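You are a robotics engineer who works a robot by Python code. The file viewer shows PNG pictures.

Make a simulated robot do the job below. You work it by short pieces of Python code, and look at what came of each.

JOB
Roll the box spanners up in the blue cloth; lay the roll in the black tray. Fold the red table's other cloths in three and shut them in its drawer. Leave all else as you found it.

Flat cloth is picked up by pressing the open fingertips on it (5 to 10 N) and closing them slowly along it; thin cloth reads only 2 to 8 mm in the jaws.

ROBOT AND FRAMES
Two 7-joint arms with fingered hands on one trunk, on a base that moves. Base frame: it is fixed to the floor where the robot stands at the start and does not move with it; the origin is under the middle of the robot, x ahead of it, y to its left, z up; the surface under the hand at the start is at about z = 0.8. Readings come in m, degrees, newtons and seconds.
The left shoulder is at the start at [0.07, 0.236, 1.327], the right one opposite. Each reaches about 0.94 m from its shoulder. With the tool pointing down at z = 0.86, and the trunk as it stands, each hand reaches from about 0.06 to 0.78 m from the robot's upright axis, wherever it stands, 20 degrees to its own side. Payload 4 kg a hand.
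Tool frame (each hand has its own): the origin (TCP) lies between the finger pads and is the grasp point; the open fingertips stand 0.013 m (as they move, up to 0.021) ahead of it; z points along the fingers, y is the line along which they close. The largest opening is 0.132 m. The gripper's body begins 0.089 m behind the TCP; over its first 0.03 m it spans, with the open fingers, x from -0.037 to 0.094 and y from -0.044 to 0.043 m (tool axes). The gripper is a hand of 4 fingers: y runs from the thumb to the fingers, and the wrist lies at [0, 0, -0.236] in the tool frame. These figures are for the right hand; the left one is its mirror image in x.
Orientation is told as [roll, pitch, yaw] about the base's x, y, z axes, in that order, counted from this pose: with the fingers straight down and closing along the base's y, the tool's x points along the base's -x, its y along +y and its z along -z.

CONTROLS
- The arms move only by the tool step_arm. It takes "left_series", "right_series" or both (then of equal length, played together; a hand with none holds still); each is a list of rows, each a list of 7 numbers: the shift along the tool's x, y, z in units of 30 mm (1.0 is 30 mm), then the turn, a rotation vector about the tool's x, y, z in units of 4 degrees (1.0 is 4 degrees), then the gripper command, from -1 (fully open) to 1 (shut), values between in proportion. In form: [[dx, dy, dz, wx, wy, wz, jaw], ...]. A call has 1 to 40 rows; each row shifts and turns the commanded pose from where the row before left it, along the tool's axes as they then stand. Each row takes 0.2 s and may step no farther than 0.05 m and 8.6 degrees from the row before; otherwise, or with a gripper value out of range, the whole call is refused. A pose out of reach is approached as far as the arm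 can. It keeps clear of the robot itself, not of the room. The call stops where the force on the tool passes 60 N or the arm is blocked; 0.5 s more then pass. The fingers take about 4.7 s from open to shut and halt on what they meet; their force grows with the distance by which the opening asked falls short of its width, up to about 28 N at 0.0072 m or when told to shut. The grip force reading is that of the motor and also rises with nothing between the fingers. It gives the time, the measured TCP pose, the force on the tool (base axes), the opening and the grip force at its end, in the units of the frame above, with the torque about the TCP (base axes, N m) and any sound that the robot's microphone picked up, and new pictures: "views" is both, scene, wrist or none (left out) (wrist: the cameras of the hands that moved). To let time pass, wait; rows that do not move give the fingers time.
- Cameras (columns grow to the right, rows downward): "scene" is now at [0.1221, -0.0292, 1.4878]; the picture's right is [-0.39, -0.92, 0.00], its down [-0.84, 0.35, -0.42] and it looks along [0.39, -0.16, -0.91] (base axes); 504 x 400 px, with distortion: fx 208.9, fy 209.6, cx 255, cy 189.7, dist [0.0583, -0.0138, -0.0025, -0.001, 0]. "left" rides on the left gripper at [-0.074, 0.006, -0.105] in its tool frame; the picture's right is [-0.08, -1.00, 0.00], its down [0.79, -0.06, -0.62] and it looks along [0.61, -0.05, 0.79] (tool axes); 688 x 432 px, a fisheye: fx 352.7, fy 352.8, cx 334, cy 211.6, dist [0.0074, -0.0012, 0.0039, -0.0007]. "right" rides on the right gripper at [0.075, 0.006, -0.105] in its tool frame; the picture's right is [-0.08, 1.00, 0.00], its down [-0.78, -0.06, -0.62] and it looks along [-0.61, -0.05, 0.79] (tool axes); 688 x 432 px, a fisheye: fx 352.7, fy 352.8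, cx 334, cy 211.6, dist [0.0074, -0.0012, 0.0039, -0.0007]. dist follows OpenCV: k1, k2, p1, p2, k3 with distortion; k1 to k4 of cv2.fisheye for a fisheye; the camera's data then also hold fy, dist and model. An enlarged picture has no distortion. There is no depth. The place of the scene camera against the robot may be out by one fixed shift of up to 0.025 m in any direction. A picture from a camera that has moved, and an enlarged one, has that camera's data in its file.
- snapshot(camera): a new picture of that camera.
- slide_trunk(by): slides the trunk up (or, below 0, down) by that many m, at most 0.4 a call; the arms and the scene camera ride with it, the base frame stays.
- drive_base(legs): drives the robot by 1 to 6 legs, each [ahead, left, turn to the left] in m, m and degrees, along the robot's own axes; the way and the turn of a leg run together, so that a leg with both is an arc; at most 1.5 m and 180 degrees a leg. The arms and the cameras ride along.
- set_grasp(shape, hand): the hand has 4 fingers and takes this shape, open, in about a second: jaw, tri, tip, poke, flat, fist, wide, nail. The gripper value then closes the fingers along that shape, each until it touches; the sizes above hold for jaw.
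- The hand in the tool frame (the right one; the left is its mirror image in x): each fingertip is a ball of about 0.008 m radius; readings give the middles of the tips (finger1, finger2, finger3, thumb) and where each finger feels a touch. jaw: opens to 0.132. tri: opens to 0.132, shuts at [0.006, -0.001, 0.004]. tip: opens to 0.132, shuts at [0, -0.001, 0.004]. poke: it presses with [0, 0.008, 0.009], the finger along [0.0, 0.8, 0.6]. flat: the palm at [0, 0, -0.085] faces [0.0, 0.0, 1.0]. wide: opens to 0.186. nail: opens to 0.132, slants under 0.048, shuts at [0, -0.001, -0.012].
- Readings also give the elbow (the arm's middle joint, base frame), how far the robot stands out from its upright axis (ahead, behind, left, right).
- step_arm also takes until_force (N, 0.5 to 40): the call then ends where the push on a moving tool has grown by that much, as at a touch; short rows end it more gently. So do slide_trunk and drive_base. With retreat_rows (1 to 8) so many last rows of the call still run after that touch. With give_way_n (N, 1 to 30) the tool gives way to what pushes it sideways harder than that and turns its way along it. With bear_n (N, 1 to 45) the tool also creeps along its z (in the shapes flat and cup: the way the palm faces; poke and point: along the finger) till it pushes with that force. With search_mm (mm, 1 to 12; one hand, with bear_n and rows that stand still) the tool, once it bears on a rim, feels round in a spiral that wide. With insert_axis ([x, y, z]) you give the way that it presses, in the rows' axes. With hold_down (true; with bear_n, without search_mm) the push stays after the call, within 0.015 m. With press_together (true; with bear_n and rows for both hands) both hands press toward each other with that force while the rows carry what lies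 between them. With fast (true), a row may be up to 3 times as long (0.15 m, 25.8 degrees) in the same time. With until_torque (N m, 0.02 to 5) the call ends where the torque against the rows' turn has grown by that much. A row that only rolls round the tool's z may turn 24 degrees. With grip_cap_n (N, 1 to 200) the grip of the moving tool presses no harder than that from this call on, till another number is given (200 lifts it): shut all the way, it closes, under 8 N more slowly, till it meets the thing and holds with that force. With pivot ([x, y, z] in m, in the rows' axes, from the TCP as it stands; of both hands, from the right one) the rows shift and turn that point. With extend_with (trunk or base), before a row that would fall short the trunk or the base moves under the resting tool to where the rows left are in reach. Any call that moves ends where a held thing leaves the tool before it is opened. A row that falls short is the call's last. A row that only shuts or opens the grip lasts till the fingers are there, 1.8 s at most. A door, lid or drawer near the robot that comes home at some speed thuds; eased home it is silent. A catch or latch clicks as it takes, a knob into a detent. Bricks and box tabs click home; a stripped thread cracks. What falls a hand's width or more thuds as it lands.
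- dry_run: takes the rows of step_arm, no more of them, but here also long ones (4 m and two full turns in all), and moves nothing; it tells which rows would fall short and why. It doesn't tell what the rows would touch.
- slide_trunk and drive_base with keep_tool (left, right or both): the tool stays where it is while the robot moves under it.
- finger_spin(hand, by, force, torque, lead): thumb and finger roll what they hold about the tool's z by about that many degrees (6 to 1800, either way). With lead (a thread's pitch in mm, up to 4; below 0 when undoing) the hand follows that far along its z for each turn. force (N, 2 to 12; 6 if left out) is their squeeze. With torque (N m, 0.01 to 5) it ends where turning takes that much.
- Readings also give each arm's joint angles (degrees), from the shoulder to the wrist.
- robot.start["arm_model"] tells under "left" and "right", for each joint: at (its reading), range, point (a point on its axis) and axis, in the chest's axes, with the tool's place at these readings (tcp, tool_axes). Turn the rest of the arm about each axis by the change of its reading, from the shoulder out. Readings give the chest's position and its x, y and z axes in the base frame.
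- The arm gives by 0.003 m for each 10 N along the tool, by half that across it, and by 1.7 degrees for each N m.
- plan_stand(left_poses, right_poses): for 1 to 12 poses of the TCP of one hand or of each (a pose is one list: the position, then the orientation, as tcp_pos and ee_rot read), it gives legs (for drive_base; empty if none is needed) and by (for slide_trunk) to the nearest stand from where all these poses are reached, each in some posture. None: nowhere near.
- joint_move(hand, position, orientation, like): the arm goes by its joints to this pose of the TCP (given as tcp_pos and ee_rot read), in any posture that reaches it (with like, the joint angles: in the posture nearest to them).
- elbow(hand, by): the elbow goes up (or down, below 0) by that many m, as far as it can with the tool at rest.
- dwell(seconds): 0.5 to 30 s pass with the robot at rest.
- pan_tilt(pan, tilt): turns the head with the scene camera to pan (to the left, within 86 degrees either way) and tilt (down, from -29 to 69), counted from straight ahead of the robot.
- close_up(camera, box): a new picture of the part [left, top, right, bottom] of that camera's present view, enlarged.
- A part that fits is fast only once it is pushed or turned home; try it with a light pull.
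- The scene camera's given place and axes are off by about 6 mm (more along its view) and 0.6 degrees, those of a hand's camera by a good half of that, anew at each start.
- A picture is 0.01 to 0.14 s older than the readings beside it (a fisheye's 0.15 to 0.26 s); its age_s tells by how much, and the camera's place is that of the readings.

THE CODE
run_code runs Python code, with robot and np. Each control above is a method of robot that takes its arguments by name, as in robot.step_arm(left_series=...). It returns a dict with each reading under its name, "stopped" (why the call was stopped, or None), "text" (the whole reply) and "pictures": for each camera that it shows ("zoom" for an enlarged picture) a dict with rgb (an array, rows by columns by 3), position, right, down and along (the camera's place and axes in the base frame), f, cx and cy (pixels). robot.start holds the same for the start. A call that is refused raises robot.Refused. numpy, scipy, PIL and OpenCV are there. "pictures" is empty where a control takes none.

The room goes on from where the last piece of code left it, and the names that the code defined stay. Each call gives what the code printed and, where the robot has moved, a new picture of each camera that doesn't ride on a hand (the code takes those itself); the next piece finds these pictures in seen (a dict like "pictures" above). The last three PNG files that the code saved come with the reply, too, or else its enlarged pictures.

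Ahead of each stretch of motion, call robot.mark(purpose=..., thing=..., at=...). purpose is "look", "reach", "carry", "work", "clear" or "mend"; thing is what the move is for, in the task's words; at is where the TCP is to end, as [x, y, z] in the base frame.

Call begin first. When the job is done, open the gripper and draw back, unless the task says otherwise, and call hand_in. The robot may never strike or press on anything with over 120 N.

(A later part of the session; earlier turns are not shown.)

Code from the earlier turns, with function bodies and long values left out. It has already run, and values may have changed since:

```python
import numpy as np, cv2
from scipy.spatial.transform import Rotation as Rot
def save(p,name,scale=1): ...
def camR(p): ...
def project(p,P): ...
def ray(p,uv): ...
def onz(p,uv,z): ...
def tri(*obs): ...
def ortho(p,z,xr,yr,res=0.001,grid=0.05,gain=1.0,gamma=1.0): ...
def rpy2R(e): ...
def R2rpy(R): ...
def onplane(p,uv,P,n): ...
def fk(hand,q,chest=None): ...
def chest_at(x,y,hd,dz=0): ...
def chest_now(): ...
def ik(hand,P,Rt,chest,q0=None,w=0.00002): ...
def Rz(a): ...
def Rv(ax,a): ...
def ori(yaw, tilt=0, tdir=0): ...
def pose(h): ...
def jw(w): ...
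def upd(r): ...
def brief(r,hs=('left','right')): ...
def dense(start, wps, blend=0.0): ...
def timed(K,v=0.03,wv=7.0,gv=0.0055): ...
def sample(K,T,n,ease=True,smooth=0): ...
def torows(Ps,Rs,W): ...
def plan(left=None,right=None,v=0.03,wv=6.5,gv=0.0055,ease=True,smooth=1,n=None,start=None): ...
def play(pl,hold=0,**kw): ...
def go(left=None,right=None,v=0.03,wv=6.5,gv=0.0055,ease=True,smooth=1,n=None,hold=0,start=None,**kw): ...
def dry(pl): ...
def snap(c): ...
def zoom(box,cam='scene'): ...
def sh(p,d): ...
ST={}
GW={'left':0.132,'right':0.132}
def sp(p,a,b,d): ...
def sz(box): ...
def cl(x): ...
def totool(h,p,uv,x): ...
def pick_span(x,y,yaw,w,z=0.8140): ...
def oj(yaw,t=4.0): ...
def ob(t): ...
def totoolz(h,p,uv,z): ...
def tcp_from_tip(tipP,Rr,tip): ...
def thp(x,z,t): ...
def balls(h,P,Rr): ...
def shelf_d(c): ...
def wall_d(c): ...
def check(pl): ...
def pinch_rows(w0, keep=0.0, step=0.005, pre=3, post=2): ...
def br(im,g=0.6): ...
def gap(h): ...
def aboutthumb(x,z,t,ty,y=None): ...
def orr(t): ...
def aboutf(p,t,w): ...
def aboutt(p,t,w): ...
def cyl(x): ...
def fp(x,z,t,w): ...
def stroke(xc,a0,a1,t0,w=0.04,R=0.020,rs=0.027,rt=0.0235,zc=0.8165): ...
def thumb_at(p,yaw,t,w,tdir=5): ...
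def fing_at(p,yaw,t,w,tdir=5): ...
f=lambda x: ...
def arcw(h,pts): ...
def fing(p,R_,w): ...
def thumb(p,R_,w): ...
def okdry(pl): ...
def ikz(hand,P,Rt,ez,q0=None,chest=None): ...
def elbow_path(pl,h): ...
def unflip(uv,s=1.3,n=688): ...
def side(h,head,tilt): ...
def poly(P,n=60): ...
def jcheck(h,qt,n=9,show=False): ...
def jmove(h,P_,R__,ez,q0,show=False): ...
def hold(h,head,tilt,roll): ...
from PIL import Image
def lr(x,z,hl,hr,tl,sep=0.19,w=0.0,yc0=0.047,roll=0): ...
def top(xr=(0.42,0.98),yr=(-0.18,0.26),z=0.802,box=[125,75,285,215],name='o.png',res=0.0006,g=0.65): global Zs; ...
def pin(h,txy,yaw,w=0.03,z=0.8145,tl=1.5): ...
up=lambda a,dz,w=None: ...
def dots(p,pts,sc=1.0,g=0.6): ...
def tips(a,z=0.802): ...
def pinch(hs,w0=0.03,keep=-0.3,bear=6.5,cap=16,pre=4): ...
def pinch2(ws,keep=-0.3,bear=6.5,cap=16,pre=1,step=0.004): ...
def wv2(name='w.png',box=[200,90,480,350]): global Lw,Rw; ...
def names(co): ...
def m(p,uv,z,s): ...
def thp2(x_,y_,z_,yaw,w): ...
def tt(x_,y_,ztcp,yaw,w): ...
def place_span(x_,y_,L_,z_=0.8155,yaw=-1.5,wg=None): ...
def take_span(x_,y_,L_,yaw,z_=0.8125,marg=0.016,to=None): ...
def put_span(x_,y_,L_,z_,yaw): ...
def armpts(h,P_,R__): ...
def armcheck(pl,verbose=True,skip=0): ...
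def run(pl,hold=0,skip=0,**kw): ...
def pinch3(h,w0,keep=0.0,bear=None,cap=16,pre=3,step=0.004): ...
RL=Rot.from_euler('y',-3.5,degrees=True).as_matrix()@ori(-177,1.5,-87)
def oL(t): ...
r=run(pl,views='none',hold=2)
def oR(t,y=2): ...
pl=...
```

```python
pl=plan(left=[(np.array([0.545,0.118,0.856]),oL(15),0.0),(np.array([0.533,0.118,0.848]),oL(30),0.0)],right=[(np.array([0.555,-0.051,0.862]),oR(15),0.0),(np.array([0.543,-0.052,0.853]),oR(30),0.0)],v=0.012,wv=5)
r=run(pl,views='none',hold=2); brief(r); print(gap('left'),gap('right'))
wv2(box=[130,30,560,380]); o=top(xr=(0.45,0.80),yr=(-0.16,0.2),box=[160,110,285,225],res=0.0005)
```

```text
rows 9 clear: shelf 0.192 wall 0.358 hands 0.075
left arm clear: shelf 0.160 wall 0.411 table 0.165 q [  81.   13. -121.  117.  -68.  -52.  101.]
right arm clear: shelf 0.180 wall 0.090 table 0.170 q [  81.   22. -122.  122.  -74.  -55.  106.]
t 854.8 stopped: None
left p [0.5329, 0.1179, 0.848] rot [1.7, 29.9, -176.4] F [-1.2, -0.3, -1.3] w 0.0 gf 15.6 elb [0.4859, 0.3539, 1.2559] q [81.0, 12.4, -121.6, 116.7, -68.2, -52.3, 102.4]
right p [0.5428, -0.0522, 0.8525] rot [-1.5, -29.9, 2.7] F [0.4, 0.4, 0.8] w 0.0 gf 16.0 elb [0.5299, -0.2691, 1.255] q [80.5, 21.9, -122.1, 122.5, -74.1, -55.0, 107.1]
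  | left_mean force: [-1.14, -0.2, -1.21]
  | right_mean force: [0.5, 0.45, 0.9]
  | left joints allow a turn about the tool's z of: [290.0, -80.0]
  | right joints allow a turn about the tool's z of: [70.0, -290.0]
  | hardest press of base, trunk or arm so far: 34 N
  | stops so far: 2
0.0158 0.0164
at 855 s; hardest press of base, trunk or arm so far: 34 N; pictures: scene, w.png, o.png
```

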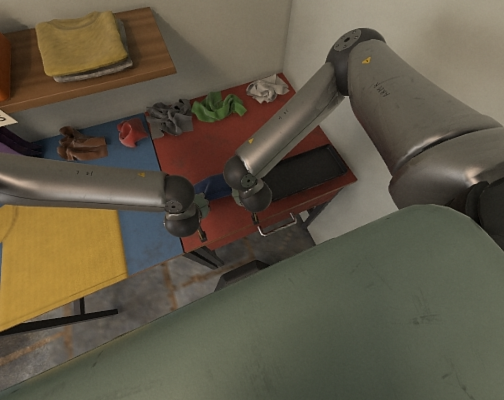

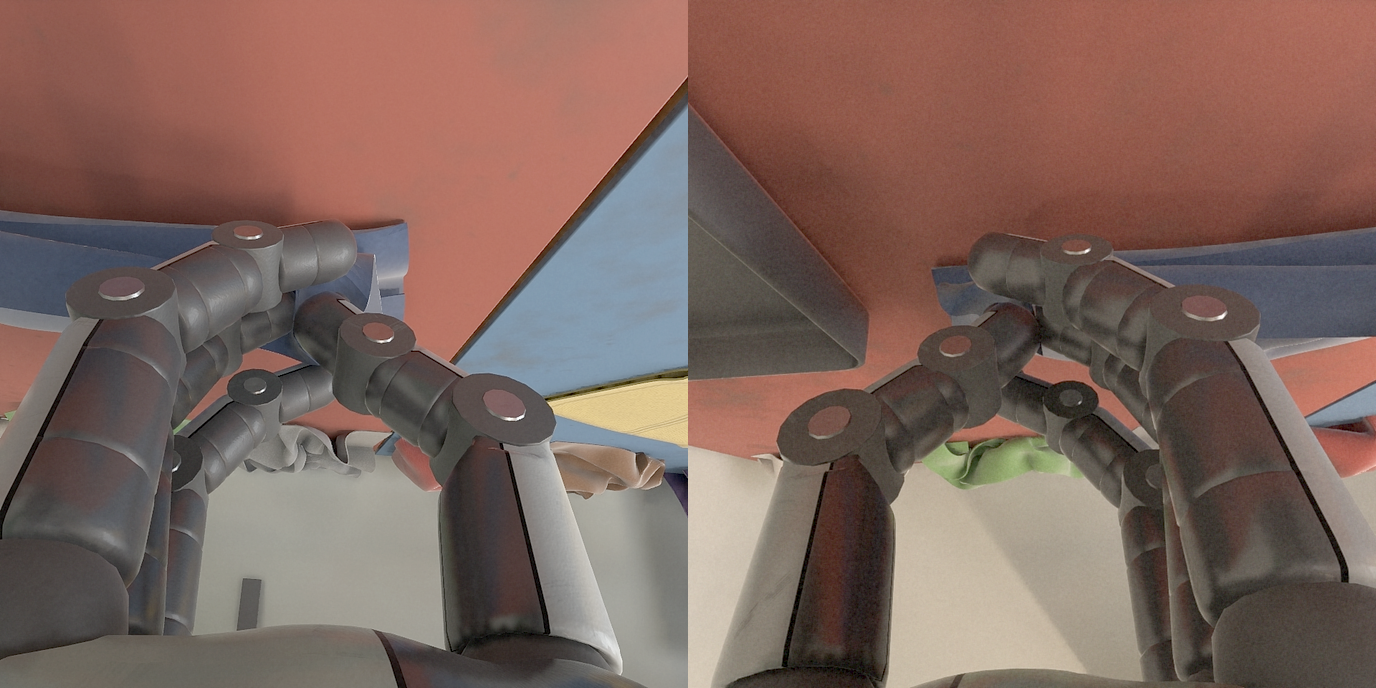

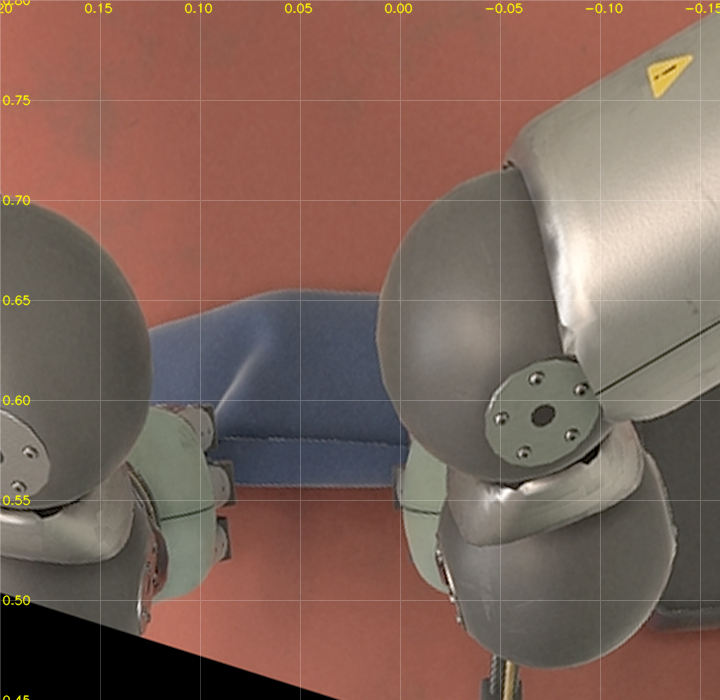

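```python
import inspect
print(GW, pose('left'), pose('right'))
```

```text
{'left': 0.0, 'right': 0.0} (array([0.5329, 0.1179, 0.848 ]), array([[ 0.8652,  0.048 ,  0.4991],
       [ 0.0544, -0.9985,  0.0017],
       [ 0.4985,  0.0257, -0.8665]])) (array([ 0.5428, -0.0522,  0.8525]), array([[-0.8659, -0.0341,  0.499 ],
       [-0.0408,  0.9992, -0.0027],
       [-0.4985, -0.0227, -0.8666]]))
at 855 s; hardest press of base, trunk or arm so far: 34 N; pictures: none, as the robot has not moved
```

```python
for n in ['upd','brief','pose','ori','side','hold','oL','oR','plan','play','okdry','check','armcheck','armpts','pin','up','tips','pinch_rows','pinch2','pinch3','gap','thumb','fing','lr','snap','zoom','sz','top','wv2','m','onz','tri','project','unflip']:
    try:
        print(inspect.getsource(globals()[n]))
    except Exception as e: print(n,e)
top()
```

```text
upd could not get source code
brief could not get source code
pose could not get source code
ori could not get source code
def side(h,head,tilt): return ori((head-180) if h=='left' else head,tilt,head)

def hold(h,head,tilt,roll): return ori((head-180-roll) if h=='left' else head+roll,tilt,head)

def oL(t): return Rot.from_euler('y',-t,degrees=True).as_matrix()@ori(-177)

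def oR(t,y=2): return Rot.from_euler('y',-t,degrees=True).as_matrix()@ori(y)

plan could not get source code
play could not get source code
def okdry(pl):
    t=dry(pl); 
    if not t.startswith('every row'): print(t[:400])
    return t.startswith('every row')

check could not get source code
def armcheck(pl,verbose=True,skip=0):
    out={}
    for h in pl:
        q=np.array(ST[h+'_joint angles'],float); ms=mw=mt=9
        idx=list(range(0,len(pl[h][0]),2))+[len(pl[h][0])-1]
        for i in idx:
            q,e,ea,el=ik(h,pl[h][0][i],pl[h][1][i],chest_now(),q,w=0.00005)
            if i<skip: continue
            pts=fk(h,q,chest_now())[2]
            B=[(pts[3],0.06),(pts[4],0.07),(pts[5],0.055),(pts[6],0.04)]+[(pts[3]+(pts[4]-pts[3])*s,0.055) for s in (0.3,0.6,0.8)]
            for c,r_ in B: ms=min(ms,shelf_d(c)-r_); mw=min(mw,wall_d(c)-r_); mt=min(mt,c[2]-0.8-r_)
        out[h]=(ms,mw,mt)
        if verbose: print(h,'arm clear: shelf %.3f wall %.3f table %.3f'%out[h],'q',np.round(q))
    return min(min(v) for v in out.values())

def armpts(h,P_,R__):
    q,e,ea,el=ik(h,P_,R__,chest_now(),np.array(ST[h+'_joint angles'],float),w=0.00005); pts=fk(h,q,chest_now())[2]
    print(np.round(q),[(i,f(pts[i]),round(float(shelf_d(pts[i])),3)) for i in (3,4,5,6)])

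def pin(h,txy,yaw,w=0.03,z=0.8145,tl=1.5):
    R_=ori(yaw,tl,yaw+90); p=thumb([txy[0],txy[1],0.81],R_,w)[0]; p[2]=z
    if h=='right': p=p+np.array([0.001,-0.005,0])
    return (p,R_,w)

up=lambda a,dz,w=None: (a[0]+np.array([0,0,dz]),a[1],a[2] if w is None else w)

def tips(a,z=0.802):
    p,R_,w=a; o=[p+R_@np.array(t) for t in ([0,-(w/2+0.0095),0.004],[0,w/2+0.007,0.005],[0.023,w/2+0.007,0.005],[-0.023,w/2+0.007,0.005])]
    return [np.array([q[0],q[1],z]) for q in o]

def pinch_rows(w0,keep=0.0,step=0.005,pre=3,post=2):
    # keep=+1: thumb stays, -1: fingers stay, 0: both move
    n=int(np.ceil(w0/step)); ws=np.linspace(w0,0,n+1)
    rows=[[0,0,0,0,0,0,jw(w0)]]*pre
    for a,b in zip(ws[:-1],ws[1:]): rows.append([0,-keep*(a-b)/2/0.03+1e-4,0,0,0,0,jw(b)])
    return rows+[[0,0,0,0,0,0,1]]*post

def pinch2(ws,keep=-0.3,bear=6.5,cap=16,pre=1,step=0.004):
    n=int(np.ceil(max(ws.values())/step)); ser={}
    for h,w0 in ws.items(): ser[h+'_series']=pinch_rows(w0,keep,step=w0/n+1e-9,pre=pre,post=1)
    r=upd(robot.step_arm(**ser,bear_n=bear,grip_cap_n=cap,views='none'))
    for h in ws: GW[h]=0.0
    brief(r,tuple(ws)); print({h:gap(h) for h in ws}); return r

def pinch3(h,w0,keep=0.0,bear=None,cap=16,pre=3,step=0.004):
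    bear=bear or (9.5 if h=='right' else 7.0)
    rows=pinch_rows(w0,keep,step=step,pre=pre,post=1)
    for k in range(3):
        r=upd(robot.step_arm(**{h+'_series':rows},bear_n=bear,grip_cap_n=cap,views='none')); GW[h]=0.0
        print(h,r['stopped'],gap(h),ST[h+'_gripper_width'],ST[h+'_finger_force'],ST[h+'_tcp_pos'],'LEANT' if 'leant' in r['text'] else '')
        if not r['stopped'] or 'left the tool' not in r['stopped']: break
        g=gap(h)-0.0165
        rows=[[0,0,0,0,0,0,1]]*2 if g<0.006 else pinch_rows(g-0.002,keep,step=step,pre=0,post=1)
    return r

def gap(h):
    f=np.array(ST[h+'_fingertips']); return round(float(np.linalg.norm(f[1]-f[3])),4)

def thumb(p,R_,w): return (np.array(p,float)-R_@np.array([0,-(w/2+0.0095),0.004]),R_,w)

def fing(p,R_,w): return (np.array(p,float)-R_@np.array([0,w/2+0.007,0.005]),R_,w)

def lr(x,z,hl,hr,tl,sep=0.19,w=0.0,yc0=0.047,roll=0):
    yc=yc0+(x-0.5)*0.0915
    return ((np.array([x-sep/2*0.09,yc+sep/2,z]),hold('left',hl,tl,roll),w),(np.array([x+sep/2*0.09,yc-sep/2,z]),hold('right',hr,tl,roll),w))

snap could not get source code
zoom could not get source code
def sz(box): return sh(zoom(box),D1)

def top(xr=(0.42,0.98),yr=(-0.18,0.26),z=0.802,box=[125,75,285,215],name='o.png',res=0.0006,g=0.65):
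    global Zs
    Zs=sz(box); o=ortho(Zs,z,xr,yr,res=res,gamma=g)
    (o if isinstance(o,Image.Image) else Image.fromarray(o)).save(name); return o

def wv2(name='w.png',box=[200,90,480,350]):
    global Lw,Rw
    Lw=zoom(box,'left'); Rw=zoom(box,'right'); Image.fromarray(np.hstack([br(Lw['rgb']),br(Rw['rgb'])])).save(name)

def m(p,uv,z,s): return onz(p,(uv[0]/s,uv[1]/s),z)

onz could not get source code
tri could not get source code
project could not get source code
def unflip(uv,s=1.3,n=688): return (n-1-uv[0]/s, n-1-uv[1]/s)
at 855 s; hardest press of base, trunk or arm so far: 34 N; pictures: o.png
```

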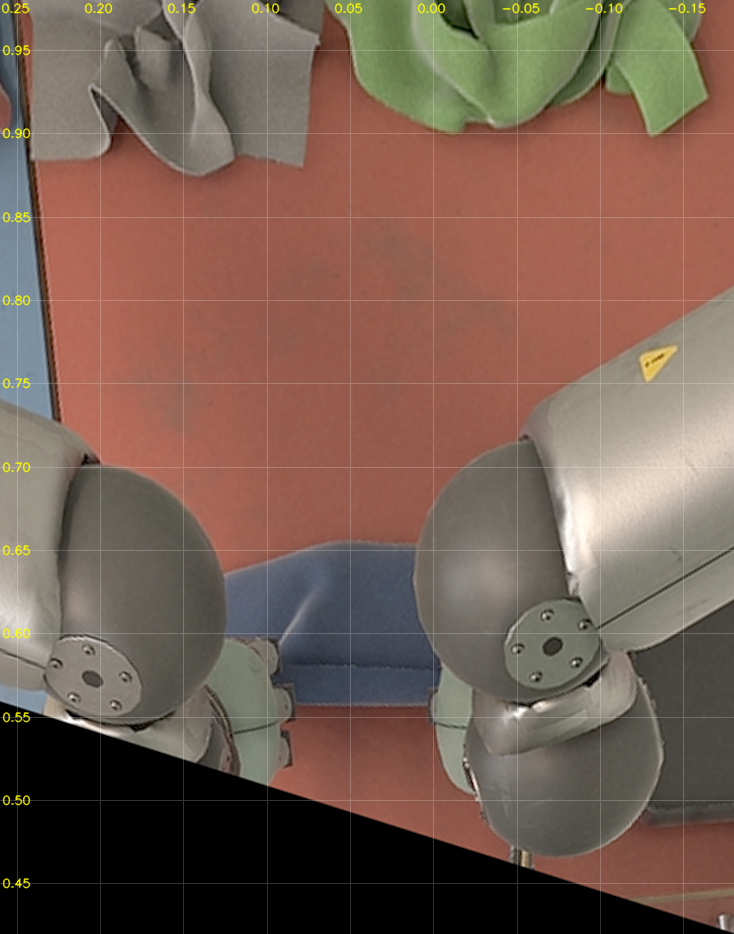

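```python
a=snap('left'); b=snap('right')
Image.fromarray(np.vstack([br(a['rgb']),br(b['rgb'])])).save('w.png')
print(ST.keys())
print(ST['left_fingertips'],ST['right_fingertips'])
```

```text
dict_keys(['stopped', 'text', 'time_s', 'left_tcp_pos', 'left_ee_rot', 'left_force', 'left_ft_torque', 'left_gripper_width', 'left_finger_force', 'left_shape', 'left_fingertips', 'left_joint angles', 'left_elbow', 'right_tcp_pos', 'right_ee_rot', 'right_force', 'right_ft_torque', 'right_gripper_width', 'right_finger_force', 'right_shape', 'right_fingertips', 'right_joint angles', 'right_elbow', 'trunk travel left (down, up)', 'robot x, y, heading', 'stands out', 'chest position', 'chest axes', 'head pan, tilt', 'arm_model', "left joints allow a turn about the tool's z of", "right joints allow a turn about the tool's z of", 'stopped in row 5 (right hand)', 'left_mean force', 'right_mean force', 'right_touch', 'stopped in row 6 (right hand)', 'stopped in row 3 (right hand)', 'stopped in row 4 (right hand)', 'stopped in row 8 (right hand)', 'left_touch', 'stopped in row 8 (left hand)', 'stopped in row 10 (right hand)', 'left hand out of reach, approached as far as the arm can', 'the left forearm leant on something, up to 31 N', 'stops so far', 'stopped in row 7 (left hand)', 'the left forearm leant on something, up to 5 N', 'stopped in row 9 (right hand)', 'stopped in row 7 (right hand)', 'the left forearm leant on something, up to 42 N', 'hardest press of base, trunk or arm so far', 'stopped in row 5 (left hand)', 'the left forearm leant on something, up to 27 N', 'the left forearm leant on something, up to 14 N', 'stopped in row 1 (left hand)'])
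[[-0.0226, -0.0006, 0.0013], [-0.0009, 0.0125, 0.0064], [0.0233, -0.0011, 0.0021], [-0.0002, -0.0024, 0.0012]] [[0.0229, -0.0015, 0.0017], [-0.0002, 0.0132, 0.0071], [-0.0228, -0.003, 0.0024], [0.0001, -0.0021, 0.0013]]
at 855 s; hardest press of base, trunk or arm so far: 34 N; pictures: w.png
```

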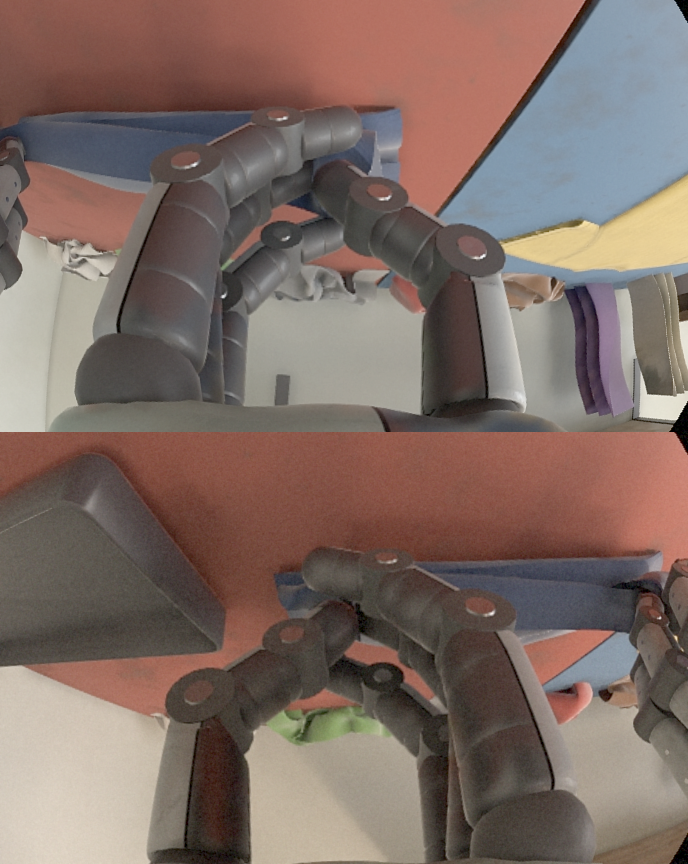

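```python
pl_,Rl_=pose('left'); pr_,Rr_=pose('right')
robot.mark(purpose='clear',thing='blue cloth',at=[0.53,-0.06,0.88])
pl=plan(left=[(pl_+np.array([-0.002,0,-0.006]),Rl_,0.035)],right=[(pr_+np.array([-0.002,0,-0.008]),Rr_,0.035)],v=0.01)
r=run(pl,hold=2,views='none'); brief(r)
a=snap('left'); b=snap('right')
Image.fromarray(np.vstack([br(a['rgb']),br(b['rgb'])])).save('w.png')
```

```text
rows 9 clear: shelf 0.306 wall 0.364 hands 0.076
left arm clear: shelf 0.249 wall 0.479 table 0.159 q [  80.   12. -122.  116.  -67.  -53.  101.]
right arm clear: shelf 0.285 wall 0.129 table 0.162 q [  80.   22. -123.  121.  -72.  -56.  105.]
t 858.3 stopped: None
left p [0.5314, 0.1182, 0.8415] rot [1.7, 29.9, -176.4] F [-1.3, -0.4, -1.1] w 0.0338 gf 0.2 elb [0.4849, 0.354, 1.251] q [80.2, 12.4, -122.1, 116.0, -67.1, -53.0, 101.5]
right p [0.5407, -0.0531, 0.8439] rot [-1.5, -29.9, 2.7] F [0.5, 0.4, 1.0] w 0.0335 gf 0.1 elb [0.5279, -0.2701, 1.2489] q [79.5, 22.1, -122.6, 121.6, -72.6, -56.1, 105.7]
  | left_mean force: [-1.43, -0.22, -1.14]
  | right_mean force: [0.37, 0.29, 0.92]
  | left joints allow a turn about the tool's z of: [290.0, -90.0]
  | right joints allow a turn about the tool's z of: [70.0, -290.0]
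  | hardest press of base, trunk or arm so far: 34 N
  | stops so far: 2
at 858 s; hardest press of base, trunk or arm so far: 34 N; pictures: scene, w.png
```

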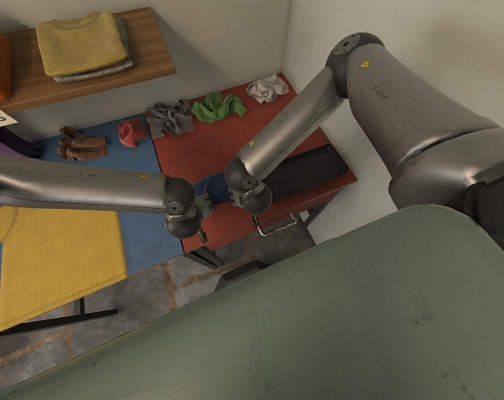

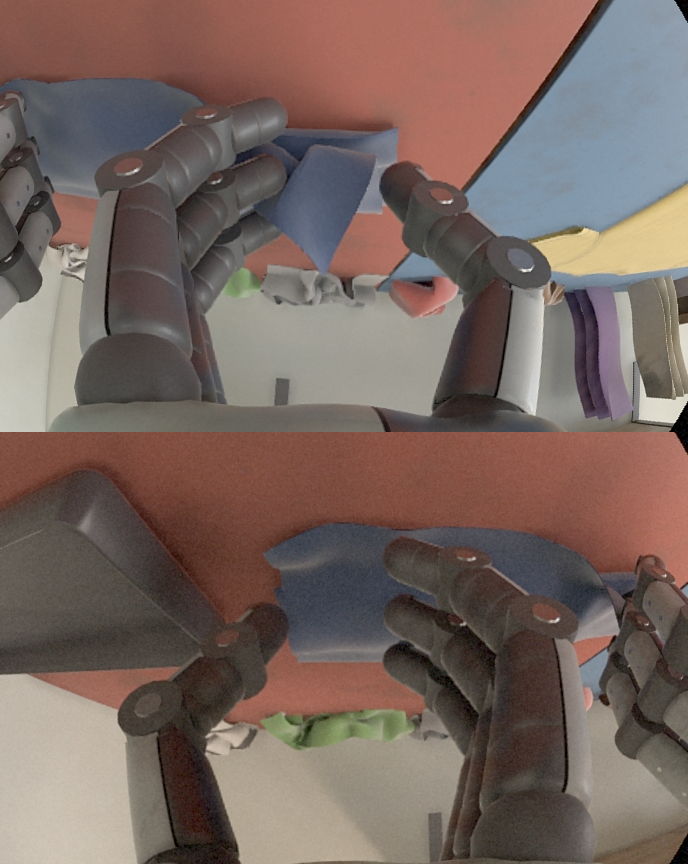

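```python
Lw=zoom([200,80,440,300],'left'); Rw=zoom([490,60,688,260],'right'); Image.fromarray(np.hstack([br(Lw['rgb']),br(Rw['rgb'])][:1])).save('w.png'); Image.fromarray(br(Rw['rgb'])).save('w2.png')
top(xr=(0.45,0.75),yr=(-0.15,0.25),box=[170,150,270,240],res=0.0004)
```

```text
at 858 s; hardest press of base, trunk or arm so far: 34 N; pictures: w.png, w2.png, o.png
```

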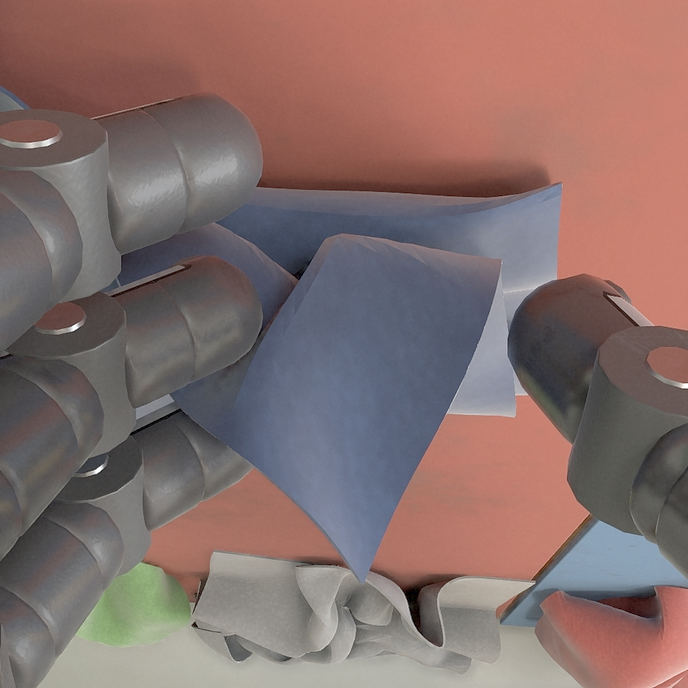

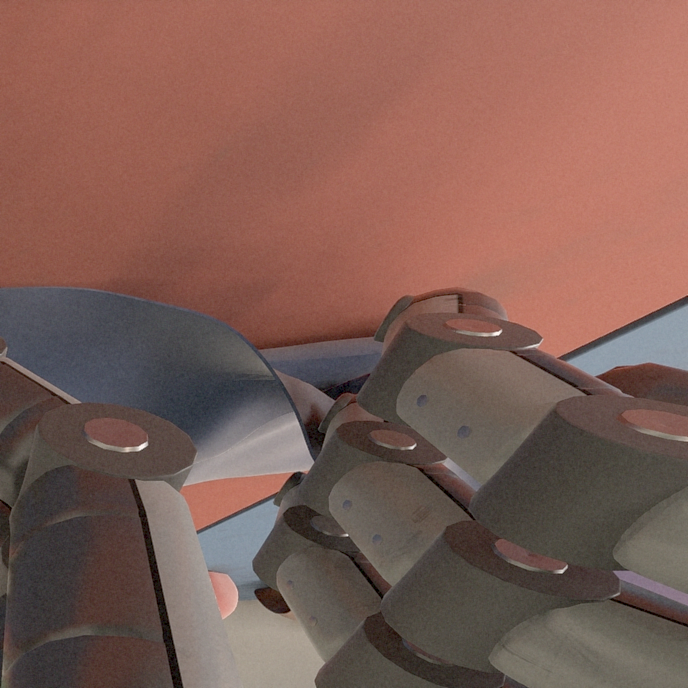

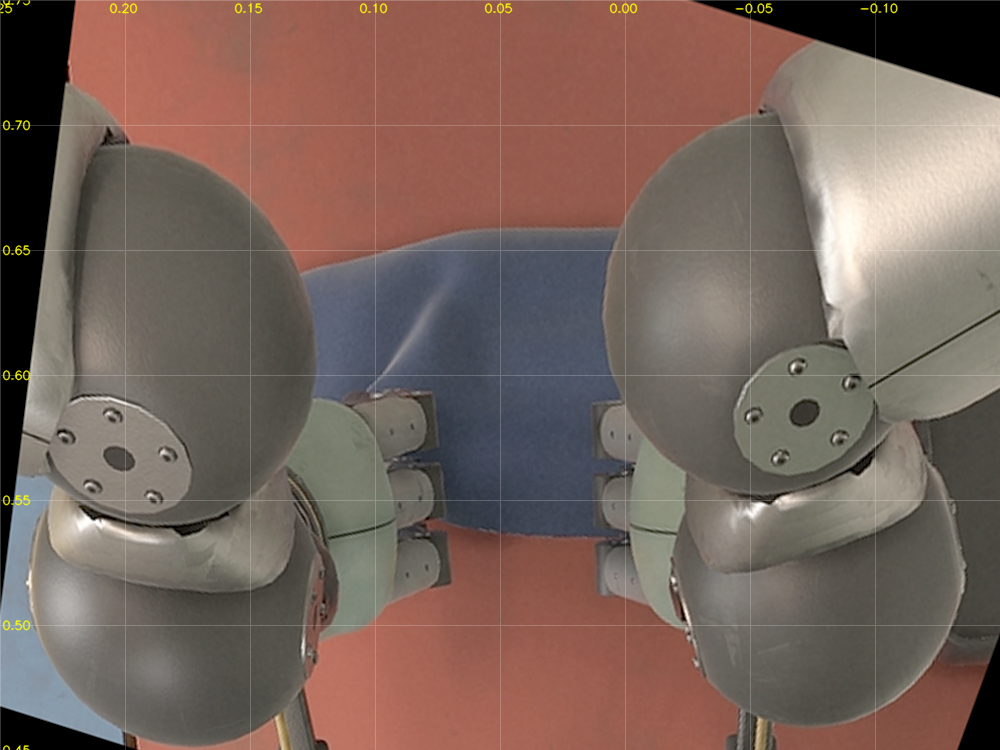

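```python
pl_,Rl_=pose('left'); pr_,Rr_=pose('right')
robot.mark(purpose='clear',thing='blue cloth',at=[0.50,0.15,0.88])
pl=plan(left=[(np.array([0.482,0.118,0.836]),oL(25),0.035),(np.array([0.49,0.165,0.885]),oL(12),0.04)],right=[(np.array([0.525,-0.065,0.87]),oR(24),0.035),(np.array([0.53,-0.09,0.895]),oR(12),0.04)],v=0.014)
r=run(pl,hold=2,views='none'); brief(r)
a=snap('left'); b=snap('right')
Image.fromarray(np.vstack([br(a['rgb']),br(b['rgb'])])).save('w.png')
top(xr=(0.45,0.75),yr=(-0.15,0.25),box=[170,150,270,240],res=0.0004)
```

```text
rows 11 clear: shelf 0.292 wall 0.324 hands 0.077
left arm clear: shelf 0.247 wall 0.480 table 0.159 q [  87.   25. -115.  124.  -69.  -29.   94.]
right arm clear: shelf 0.268 wall 0.052 table 0.161 q [  89.   37. -115.  126.  -70.  -28.   90.]
t 861.6 stopped: None
left p [0.4903, 0.165, 0.8852] rot [0.3, 12.2, -177.0] F [-0.5, 0.4, -1.2] w 0.0371 gf 0.2 elb [0.4681, 0.4229, 1.297] q [87.2, 24.7, -115.1, 124.7, -70.2, -29.2, 95.5]
right p [0.5301, -0.0895, 0.8959] rot [-0.3, -12.0, 2.1] F [0.3, 0.1, 0.8] w 0.0367 gf 0.0 elb [0.5079, -0.35, 1.308] q [88.9, 36.4, -115.1, 126.8, -69.9, -27.9, 91.0]
  | left_mean force: [-0.53, 0.38, -1.13]
  | right_mean force: [0.43, 0.02, 0.98]
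  | left joints allow a turn about the tool's z of: [270.0, -80.0]
  | right joints allow a turn about the tool's z of: [80.0, -270.0]
  | hardest press of base, trunk or arm so far: 34 N
  | stops so far: 2
at 862 s; hardest press of base, trunk or arm so far: 34 N; pictures: scene, w.png, o.png
```

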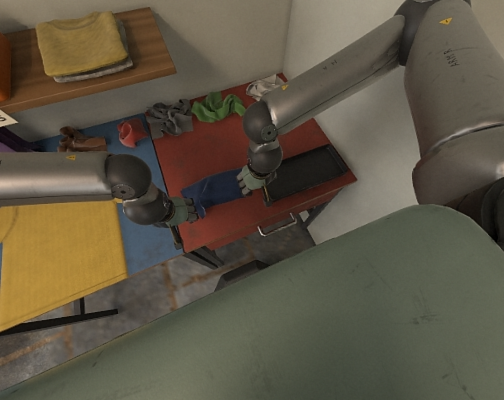

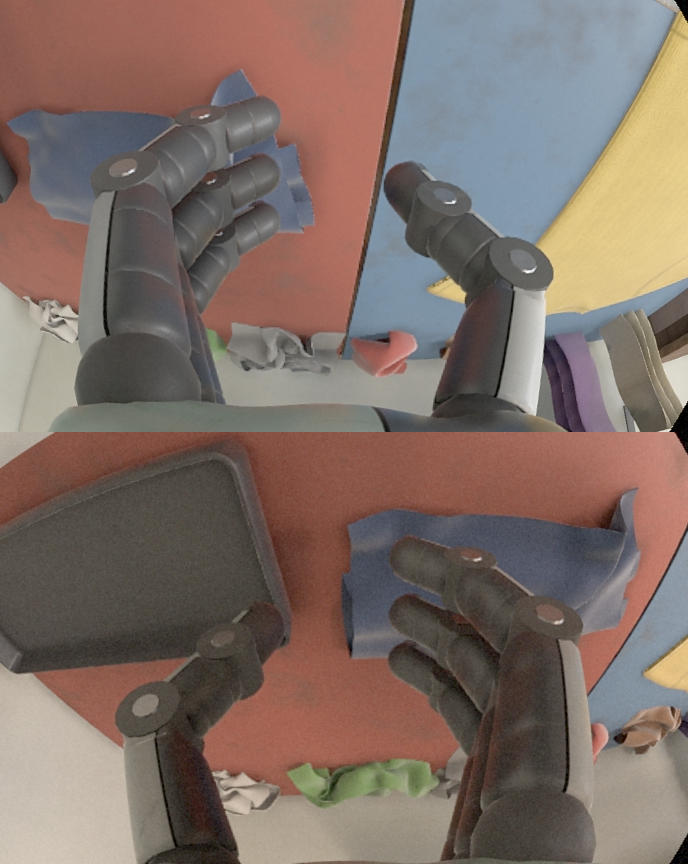

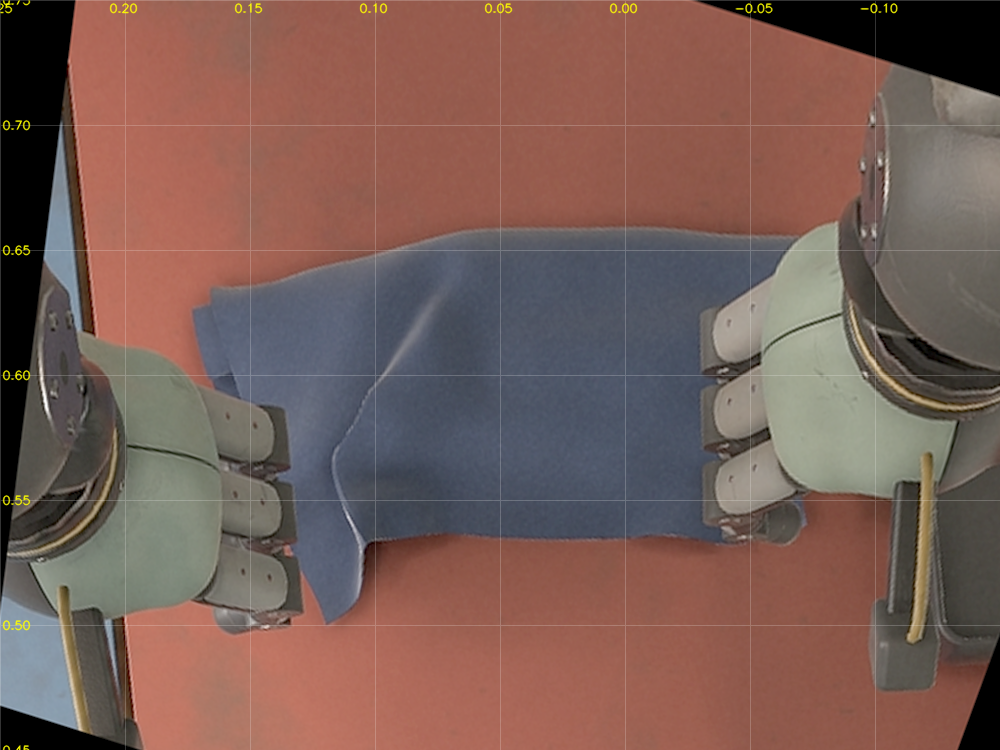

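```python
Lw=zoom([170,50,370,250],'left'); Rw=zoom([290,50,490,250],'right'); Image.fromarray(np.hstack([br(Lw['rgb']),br(Rw['rgb'])])).save('w.png')
L2=zoom([0,80,170,250],'left'); R2=zoom([500,40,688,228],'right'); Image.fromarray(np.hstack([br(L2['rgb']),br(R2['rgb'])])).save('w2.png')
```

```text
at 862 s; hardest press of base, trunk or arm so far: 34 N; pictures: w.png, w2.png
```

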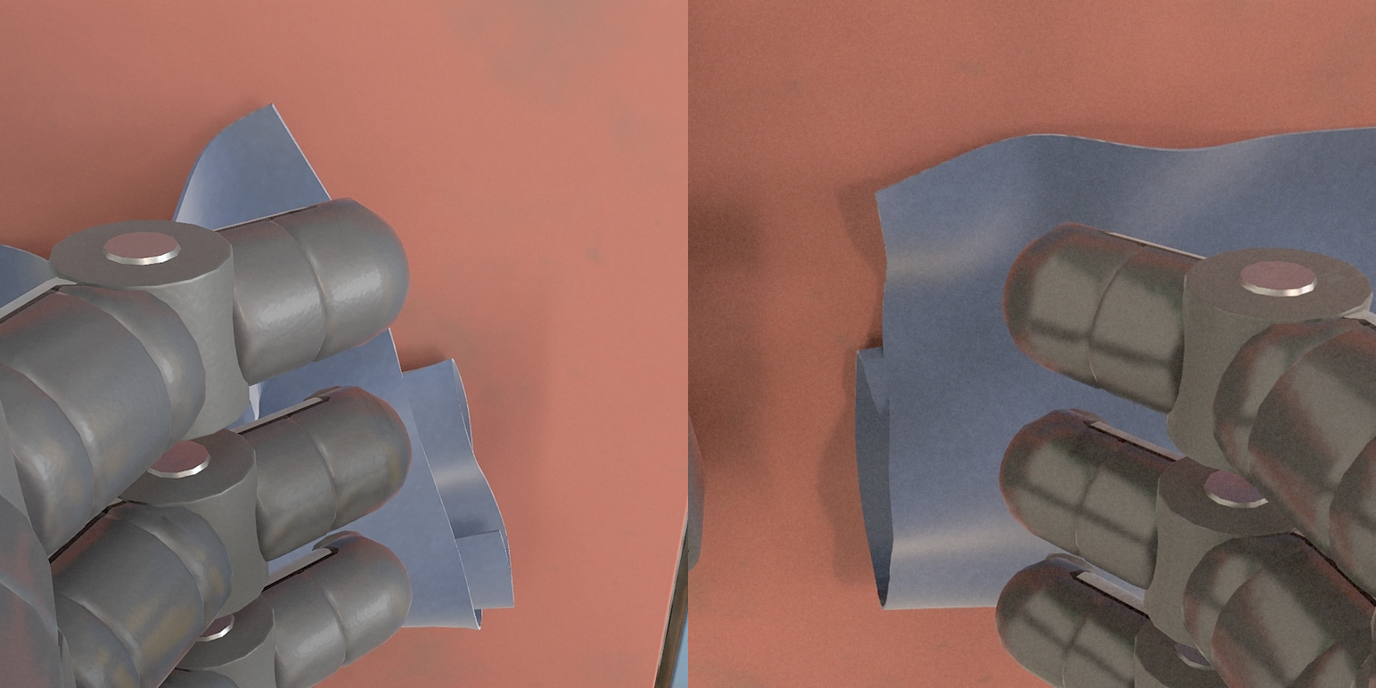

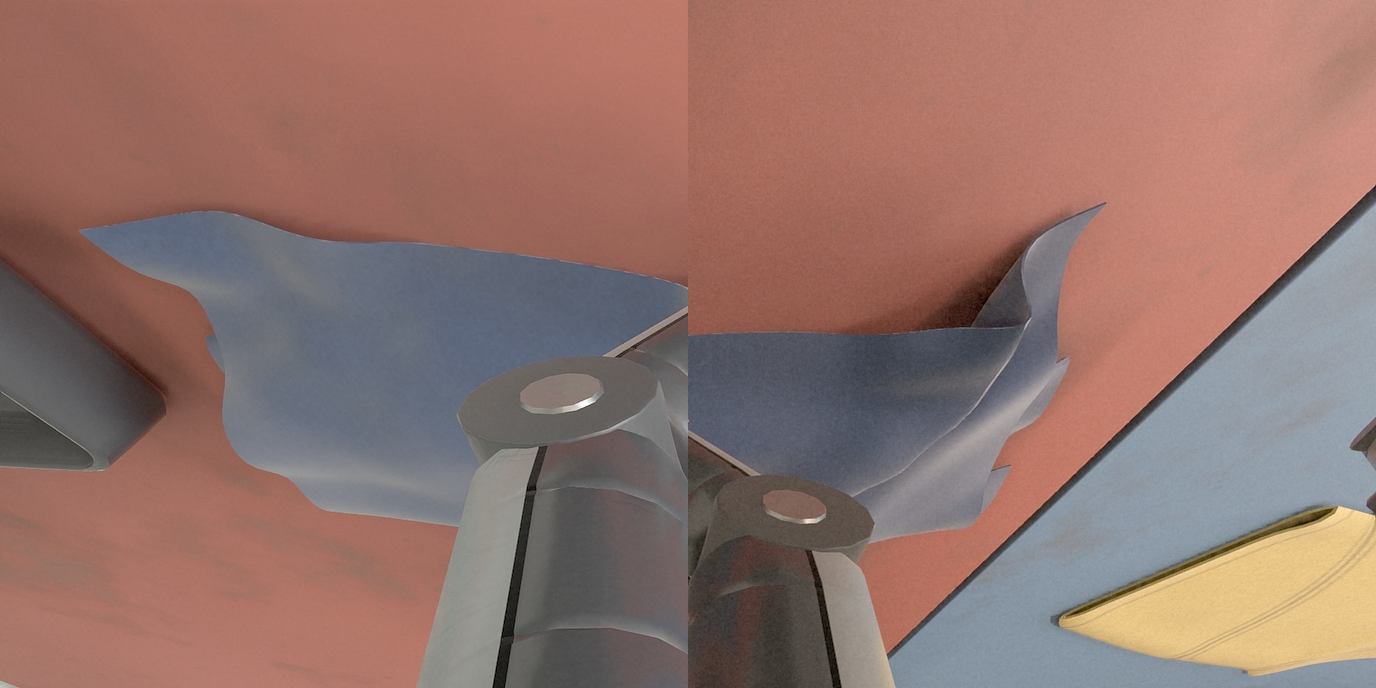

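```python
for n,uv,z in [('corner',(272,104),0.806),('near fold',(453,360),0.808),('far inner',(513,606),0.803),('far outer',(480,627),0.804),('outer edge@near',(402,372),0.812)]:
    print('L',n,f(onz(Lw,uv,z)))
for n,uv,z in [('corner',(876-688,193),0.806),('near fold',(858-688,351),0.806),('outer@near',(884-688,348),0.815),('far',(886-688,607),0.804),('bottom edge',(857-688,470),0.802),('tail',(1200-688,147),0.806)]:
    print('R',n,f(onz(Rw,uv,z)))
print(tri((Rw,(876-688,193)),(L2,(80,231))))
print(tri((Lw,(272,104)),(R2,(1105-688,203))))
print(tri((Lw,(453,360)),(R2,(1068-688,359))))
print(tri((Rw,(886-688,607)),(L2,(320,509))))
```

```text
L corner [0.4856, 0.1124, 0.806]
L near fold [0.5328, 0.1437, 0.808]
L far inner [0.6174, 0.1622, 0.803]
L far outer [0.6268, 0.1541, 0.804]
L outer edge@near [0.5339, 0.1342, 0.812]
R corner [0.5413, -0.0816, 0.806]
R near fold [0.5775, -0.0857, 0.806]
R outer@near [0.5698, -0.0806, 0.815]
R far [0.6685, -0.0801, 0.804]
R bottom edge [0.6167, -0.0868, 0.802]
R tail [0.5351, -0.024, 0.806]
(array([ 0.5288, -0.0826,  0.813 ]), [0.00710151100375568, 0.007101511003755602])
(array([0.4932, 0.1117, 0.8034]), [0.005464982590426137, 0.005464982590426078])
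(array([0.5439, 0.1438, 0.8031]), [0.005407992533866675, 0.005407992533866553])
(array([ 0.6294, -0.0816,  0.8253]), [0.006909092337827315, 0.006909092337827444])
at 862 s; hardest press of base, trunk or arm so far: 34 N; pictures: none, as the robot has not moved
```

```python
def leanY(R_,t): return Rot.from_euler('x',-t,degrees=True).as_matrix()@R_   # top leans to +y for t>0
print(leanY(ori(95),15)[:,2])
def rep(h,q):
    pts=fk(h,q,chest_now())[2]
    return np.round(q),'elb',f(pts[3]),'wall',[round(float(wall_d(pts[i])),3) for i in (3,4,5,6)]
q0=np.array(ST['right_joint angles'],float)
for P_,R_ in [((0.60,-0.07,0.82),ori(95)),((0.60,-0.07,0.82),ori(-85)),((0.583,-0.36,0.83),leanY(ori(95),15)),((0.583,-0.36,0.83),leanY(ori(-85),5))]:
    q,e,ea,el=ik('right',np.array(P_),R_,chest_now(),q0,w=0.00005); print(P_,round(e,4),round(ea,3),rep('right',q))
print([j['range'] for j in robot.start['arm_model']['right']['joints']] if 'joints' in robot.start['arm_model']['right'] else robot.start['arm_model']['right'])
```

```text
[ 0.     -0.2588 -0.9659]
(0.6, -0.07, 0.82) 0.0001 0.033 (array([  93.,   22., -133.,   97.,  -48.,   -2.,  -16.]), 'elb', [0.5381, -0.2704, 1.3227], 'wall', [0.189, 0.382, 0.382, 0.382])
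(0.6, -0.07, 0.82) 0.0 0.017 (array([  74.,   31., -103.,   94.,  -70.,  -15.,  152.]), 'elb', [0.5105, -0.3179, 1.2336], 'wall', [0.144, 0.372, 0.382, 0.382])
(0.583, -0.36, 0.83) 0.0001 0.043 (array([ 101.,   49., -146.,  101.,  -54.,  -10.,  -40.]), 'elb', [0.4627, -0.4205, 1.345], 'wall', [0.047, 0.167, 0.156, 0.142])
(0.583, -0.36, 0.83) 0.0 0.008 (array([  82.,   65., -114.,   98.,  -62.,  -12.,  123.]), 'elb', [0.393, -0.4809, 1.2889], 'wall', [-0.007, 0.109, 0.116, 0.111])
{'at': [8.48, -2.82, 15.07, 106.31, -11.38, -114.45, -94.32], 'range': [[-66.0, 170.0], [-23.0, 147.0], [-147.0, 147.0], [2.0, 144.0], [-84.0, 84.0], [-115.0, 115.0], [-172.0, 172.0]], 'point': [[0.0666, -0.1618, 0.0005], [0.0666, -0.235, 0.0005], [0.0822, -0.23, -0.1024], [0.1487, -0.2262, -0.3383], [0.407, -0.3007, -0.2536], [0.4783, -0.306, -0.2212], [0.4783, -0.3058, -0.2762]], 'axis': [[0.0, -1.0, 0.0004], [-0.9887, -0.0001, -0.15], [0.1498, 0.0488, -0.9875], [-0.2499, -0.9645, -0.0855], [0.4125, -0.0261, -0.9106], [-0.0721, -0.9974, -0.0041], [-0.0003, 0.0041, -1.0]], 'slides': [False, False, False, False, False, False, False], 'tcp': [0.4782, -0.305, -0.4576], 'tool_axes': [[-1.0, -0.0032, 0.0003], [-0.0032, 1.0, 0.0041], [-0.0003, 0.0041, -1.0]]}
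at 862 s; hardest press of base, trunk or arm so far: 34 N; pictures: none, as the robot has not moved
```

```python
def leanX(R_,t): return Rot.from_euler('y',-t,degrees=True).as_matrix()@R_  # fingers forward for t>0
for yaw,qs in [(95,[101,49,-146,101,-54,-10,-40]),(-85,[82,65,-114,98,-62,-12,123])]:
  for ly,lx in [(0,0),(15,0),(25,0),(15,20)]:
    for P_ in [(0.583,-0.36,0.83)]:
      for ez in (1.30,1.35,1.38,1.41):
        q,e,el=ikz('right',np.array(P_),leanX(leanY(ori(yaw),ly),lx),ez,qs)
        if e<0.003: print(yaw,ly,lx,ez,q,e,el,round(float(wall_d(el)),3))
print(ST['right_elbow'],ST['chest position'])
```

```text
95 0 0 1.3 [  86.   67. -120.   98.  -57.   -6.  -60.] 0.0 [ 0.386 -0.487  1.3  ] -0.012
95 0 0 1.35 [ 103.   60. -146.   99.  -45.   -0.  -54.] 0.0 [ 0.414 -0.467  1.343] 0.005
95 0 0 1.38 [ 103.   60. -146.   99.  -45.   -0.  -54.] 0.0002 [ 0.414 -0.467  1.344] 0.005
95 0 0 1.41 [ 103.   60. -146.   99.  -45.   -0.  -54.] 0.0004 [ 0.414 -0.467  1.344] 0.005
95 15 0 1.3 [  88.   57. -124.   99.  -66.  -17.  -47.] 0.0 [ 0.433 -0.45   1.3  ] 0.02
95 15 0 1.35 [ 101.   49. -146.  101.  -54.  -10.  -40.] 0.0 [ 0.463 -0.421  1.345] 0.046
95 15 0 1.38 [ 101.   49. -146.  101.  -54.  -10.  -40.] 0.0002 [ 0.463 -0.421  1.345] 0.046
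95 15 0 1.41 [ 101.   49. -146.  101.  -54.  -10.  -40.] 0.0004 [ 0.462 -0.421  1.345] 0.046
95 25 0 1.3 [  89.   47. -130.   98.  -71.  -20.  -36.] 0.0 [ 0.472 -0.408  1.3  ] 0.058
95 25 0 1.35 [  98.   40. -146.  100.  -61.  -13.  -31.] 0.0001 [ 0.495 -0.377  1.337] 0.087
95 25 0 1.38 [  98.   40. -146.  100.  -61.  -13.  -31.] 0.0003 [ 0.495 -0.377  1.337] 0.087
95 25 0 1.41 [  98.   40. -146.  100.  -61.  -13.  -31.] 0.0006 [ 0.494 -0.377  1.337] 0.087
95 15 20 1.3 [  88.   67. -130.  114.  -47.  -41.  -47.] 0.0 [ 0.385 -0.488  1.3  ] -0.013
95 15 20 1.35 [  99.   61. -146.  114.  -42.  -38.  -42.] 0.0002 [ 0.412 -0.47   1.328] 0.002
95 15 20 1.38 [  99.   60. -146.  114.  -42.  -38.  -42.] 0.0004 [ 0.412 -0.47   1.328] 0.002
95 15 20 1.41 [  99.   60. -146.  114.  -42.  -38.  -42.] 0.0006 [ 0.412 -0.47   1.328] 0.002
-85 0 0 1.3 [  86.   67. -120.   98.  -57.   -6.  120.] 0.0 [ 0.386 -0.487  1.3  ] -0.012
-85 0 0 1.35 [ 103.   60. -146.   99.  -45.   -0.  126.] 0.0 [ 0.414 -0.467  1.343] 0.005
-85 0 0 1.38 [ 103.   60. -146.   99.  -45.   -0.  126.] 0.0002 [ 0.414 -0.467  1.343] 0.005
-85 0 0 1.41 [ 103.   60. -146.   99.  -45.   -0.  126.] 0.0004 [ 0.414 -0.467  1.344] 0.005
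-85 15 0 1.3 [  88.   57. -124.   99.  -66.  -17.  133.] 0.0 [ 0.433 -0.45   1.3  ] 0.02
-85 15 0 1.35 [ 101.   49. -146.  101.  -54.  -10.  140.] 0.0 [ 0.463 -0.421  1.345] 0.046
-85 15 0 1.38 [ 101.   49. -146.  101.  -54.  -10.  140.] 0.0002 [ 0.462 -0.421  1.345] 0.046
-85 15 0 1.41 [ 101.   49. -146.  101.  -54.  -10.  140.] 0.0004 [ 0.462 -0.421  1.345] 0.046
-85 25 0 1.3 [  89.   47. -130.   98.  -71.  -20.  144.] 0.0 [ 0.472 -0.409  1.3  ] 0.057
-85 25 0 1.35 [  98.   40. -146.  100.  -61.  -13.  149.] 0.0001 [ 0.495 -0.377  1.337] 0.087
-85 25 0 1.38 [  98.   40. -146.  100.  -61.  -13.  149.] 0.0003 [ 0.495 -0.377  1.337] 0.087
-85 25 0 1.41 [  98.   40. -146.  100.  -61.  -13.  149.] 0.0006 [ 0.494 -0.378  1.337] 0.086
-85 15 20 1.3 [  88.   67. -130.  114.  -47.  -41.  133.] 0.0 [ 0.385 -0.488  1.3  ] -0.013
-85 15 20 1.35 [  99.   61. -146.  114.  -42.  -38.  138.] 0.0002 [ 0.412 -0.47   1.328] 0.002
-85 15 20 1.38 [  99.   61. -146.  114.  -42.  -38.  138.] 0.0004 [ 0.412 -0.47   1.328] 0.002
-85 15 20 1.41 [  99.   60. -146.  114.  -42.  -38.  138.] 0.0006 [ 0.412 -0.47   1.328] 0.002
[0.5079, -0.35, 1.308] [0.11, 0.0335, 1.3261]
at 862 s; hardest press of base, trunk or arm so far: 34 N; pictures: none, as the robot has not moved
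```

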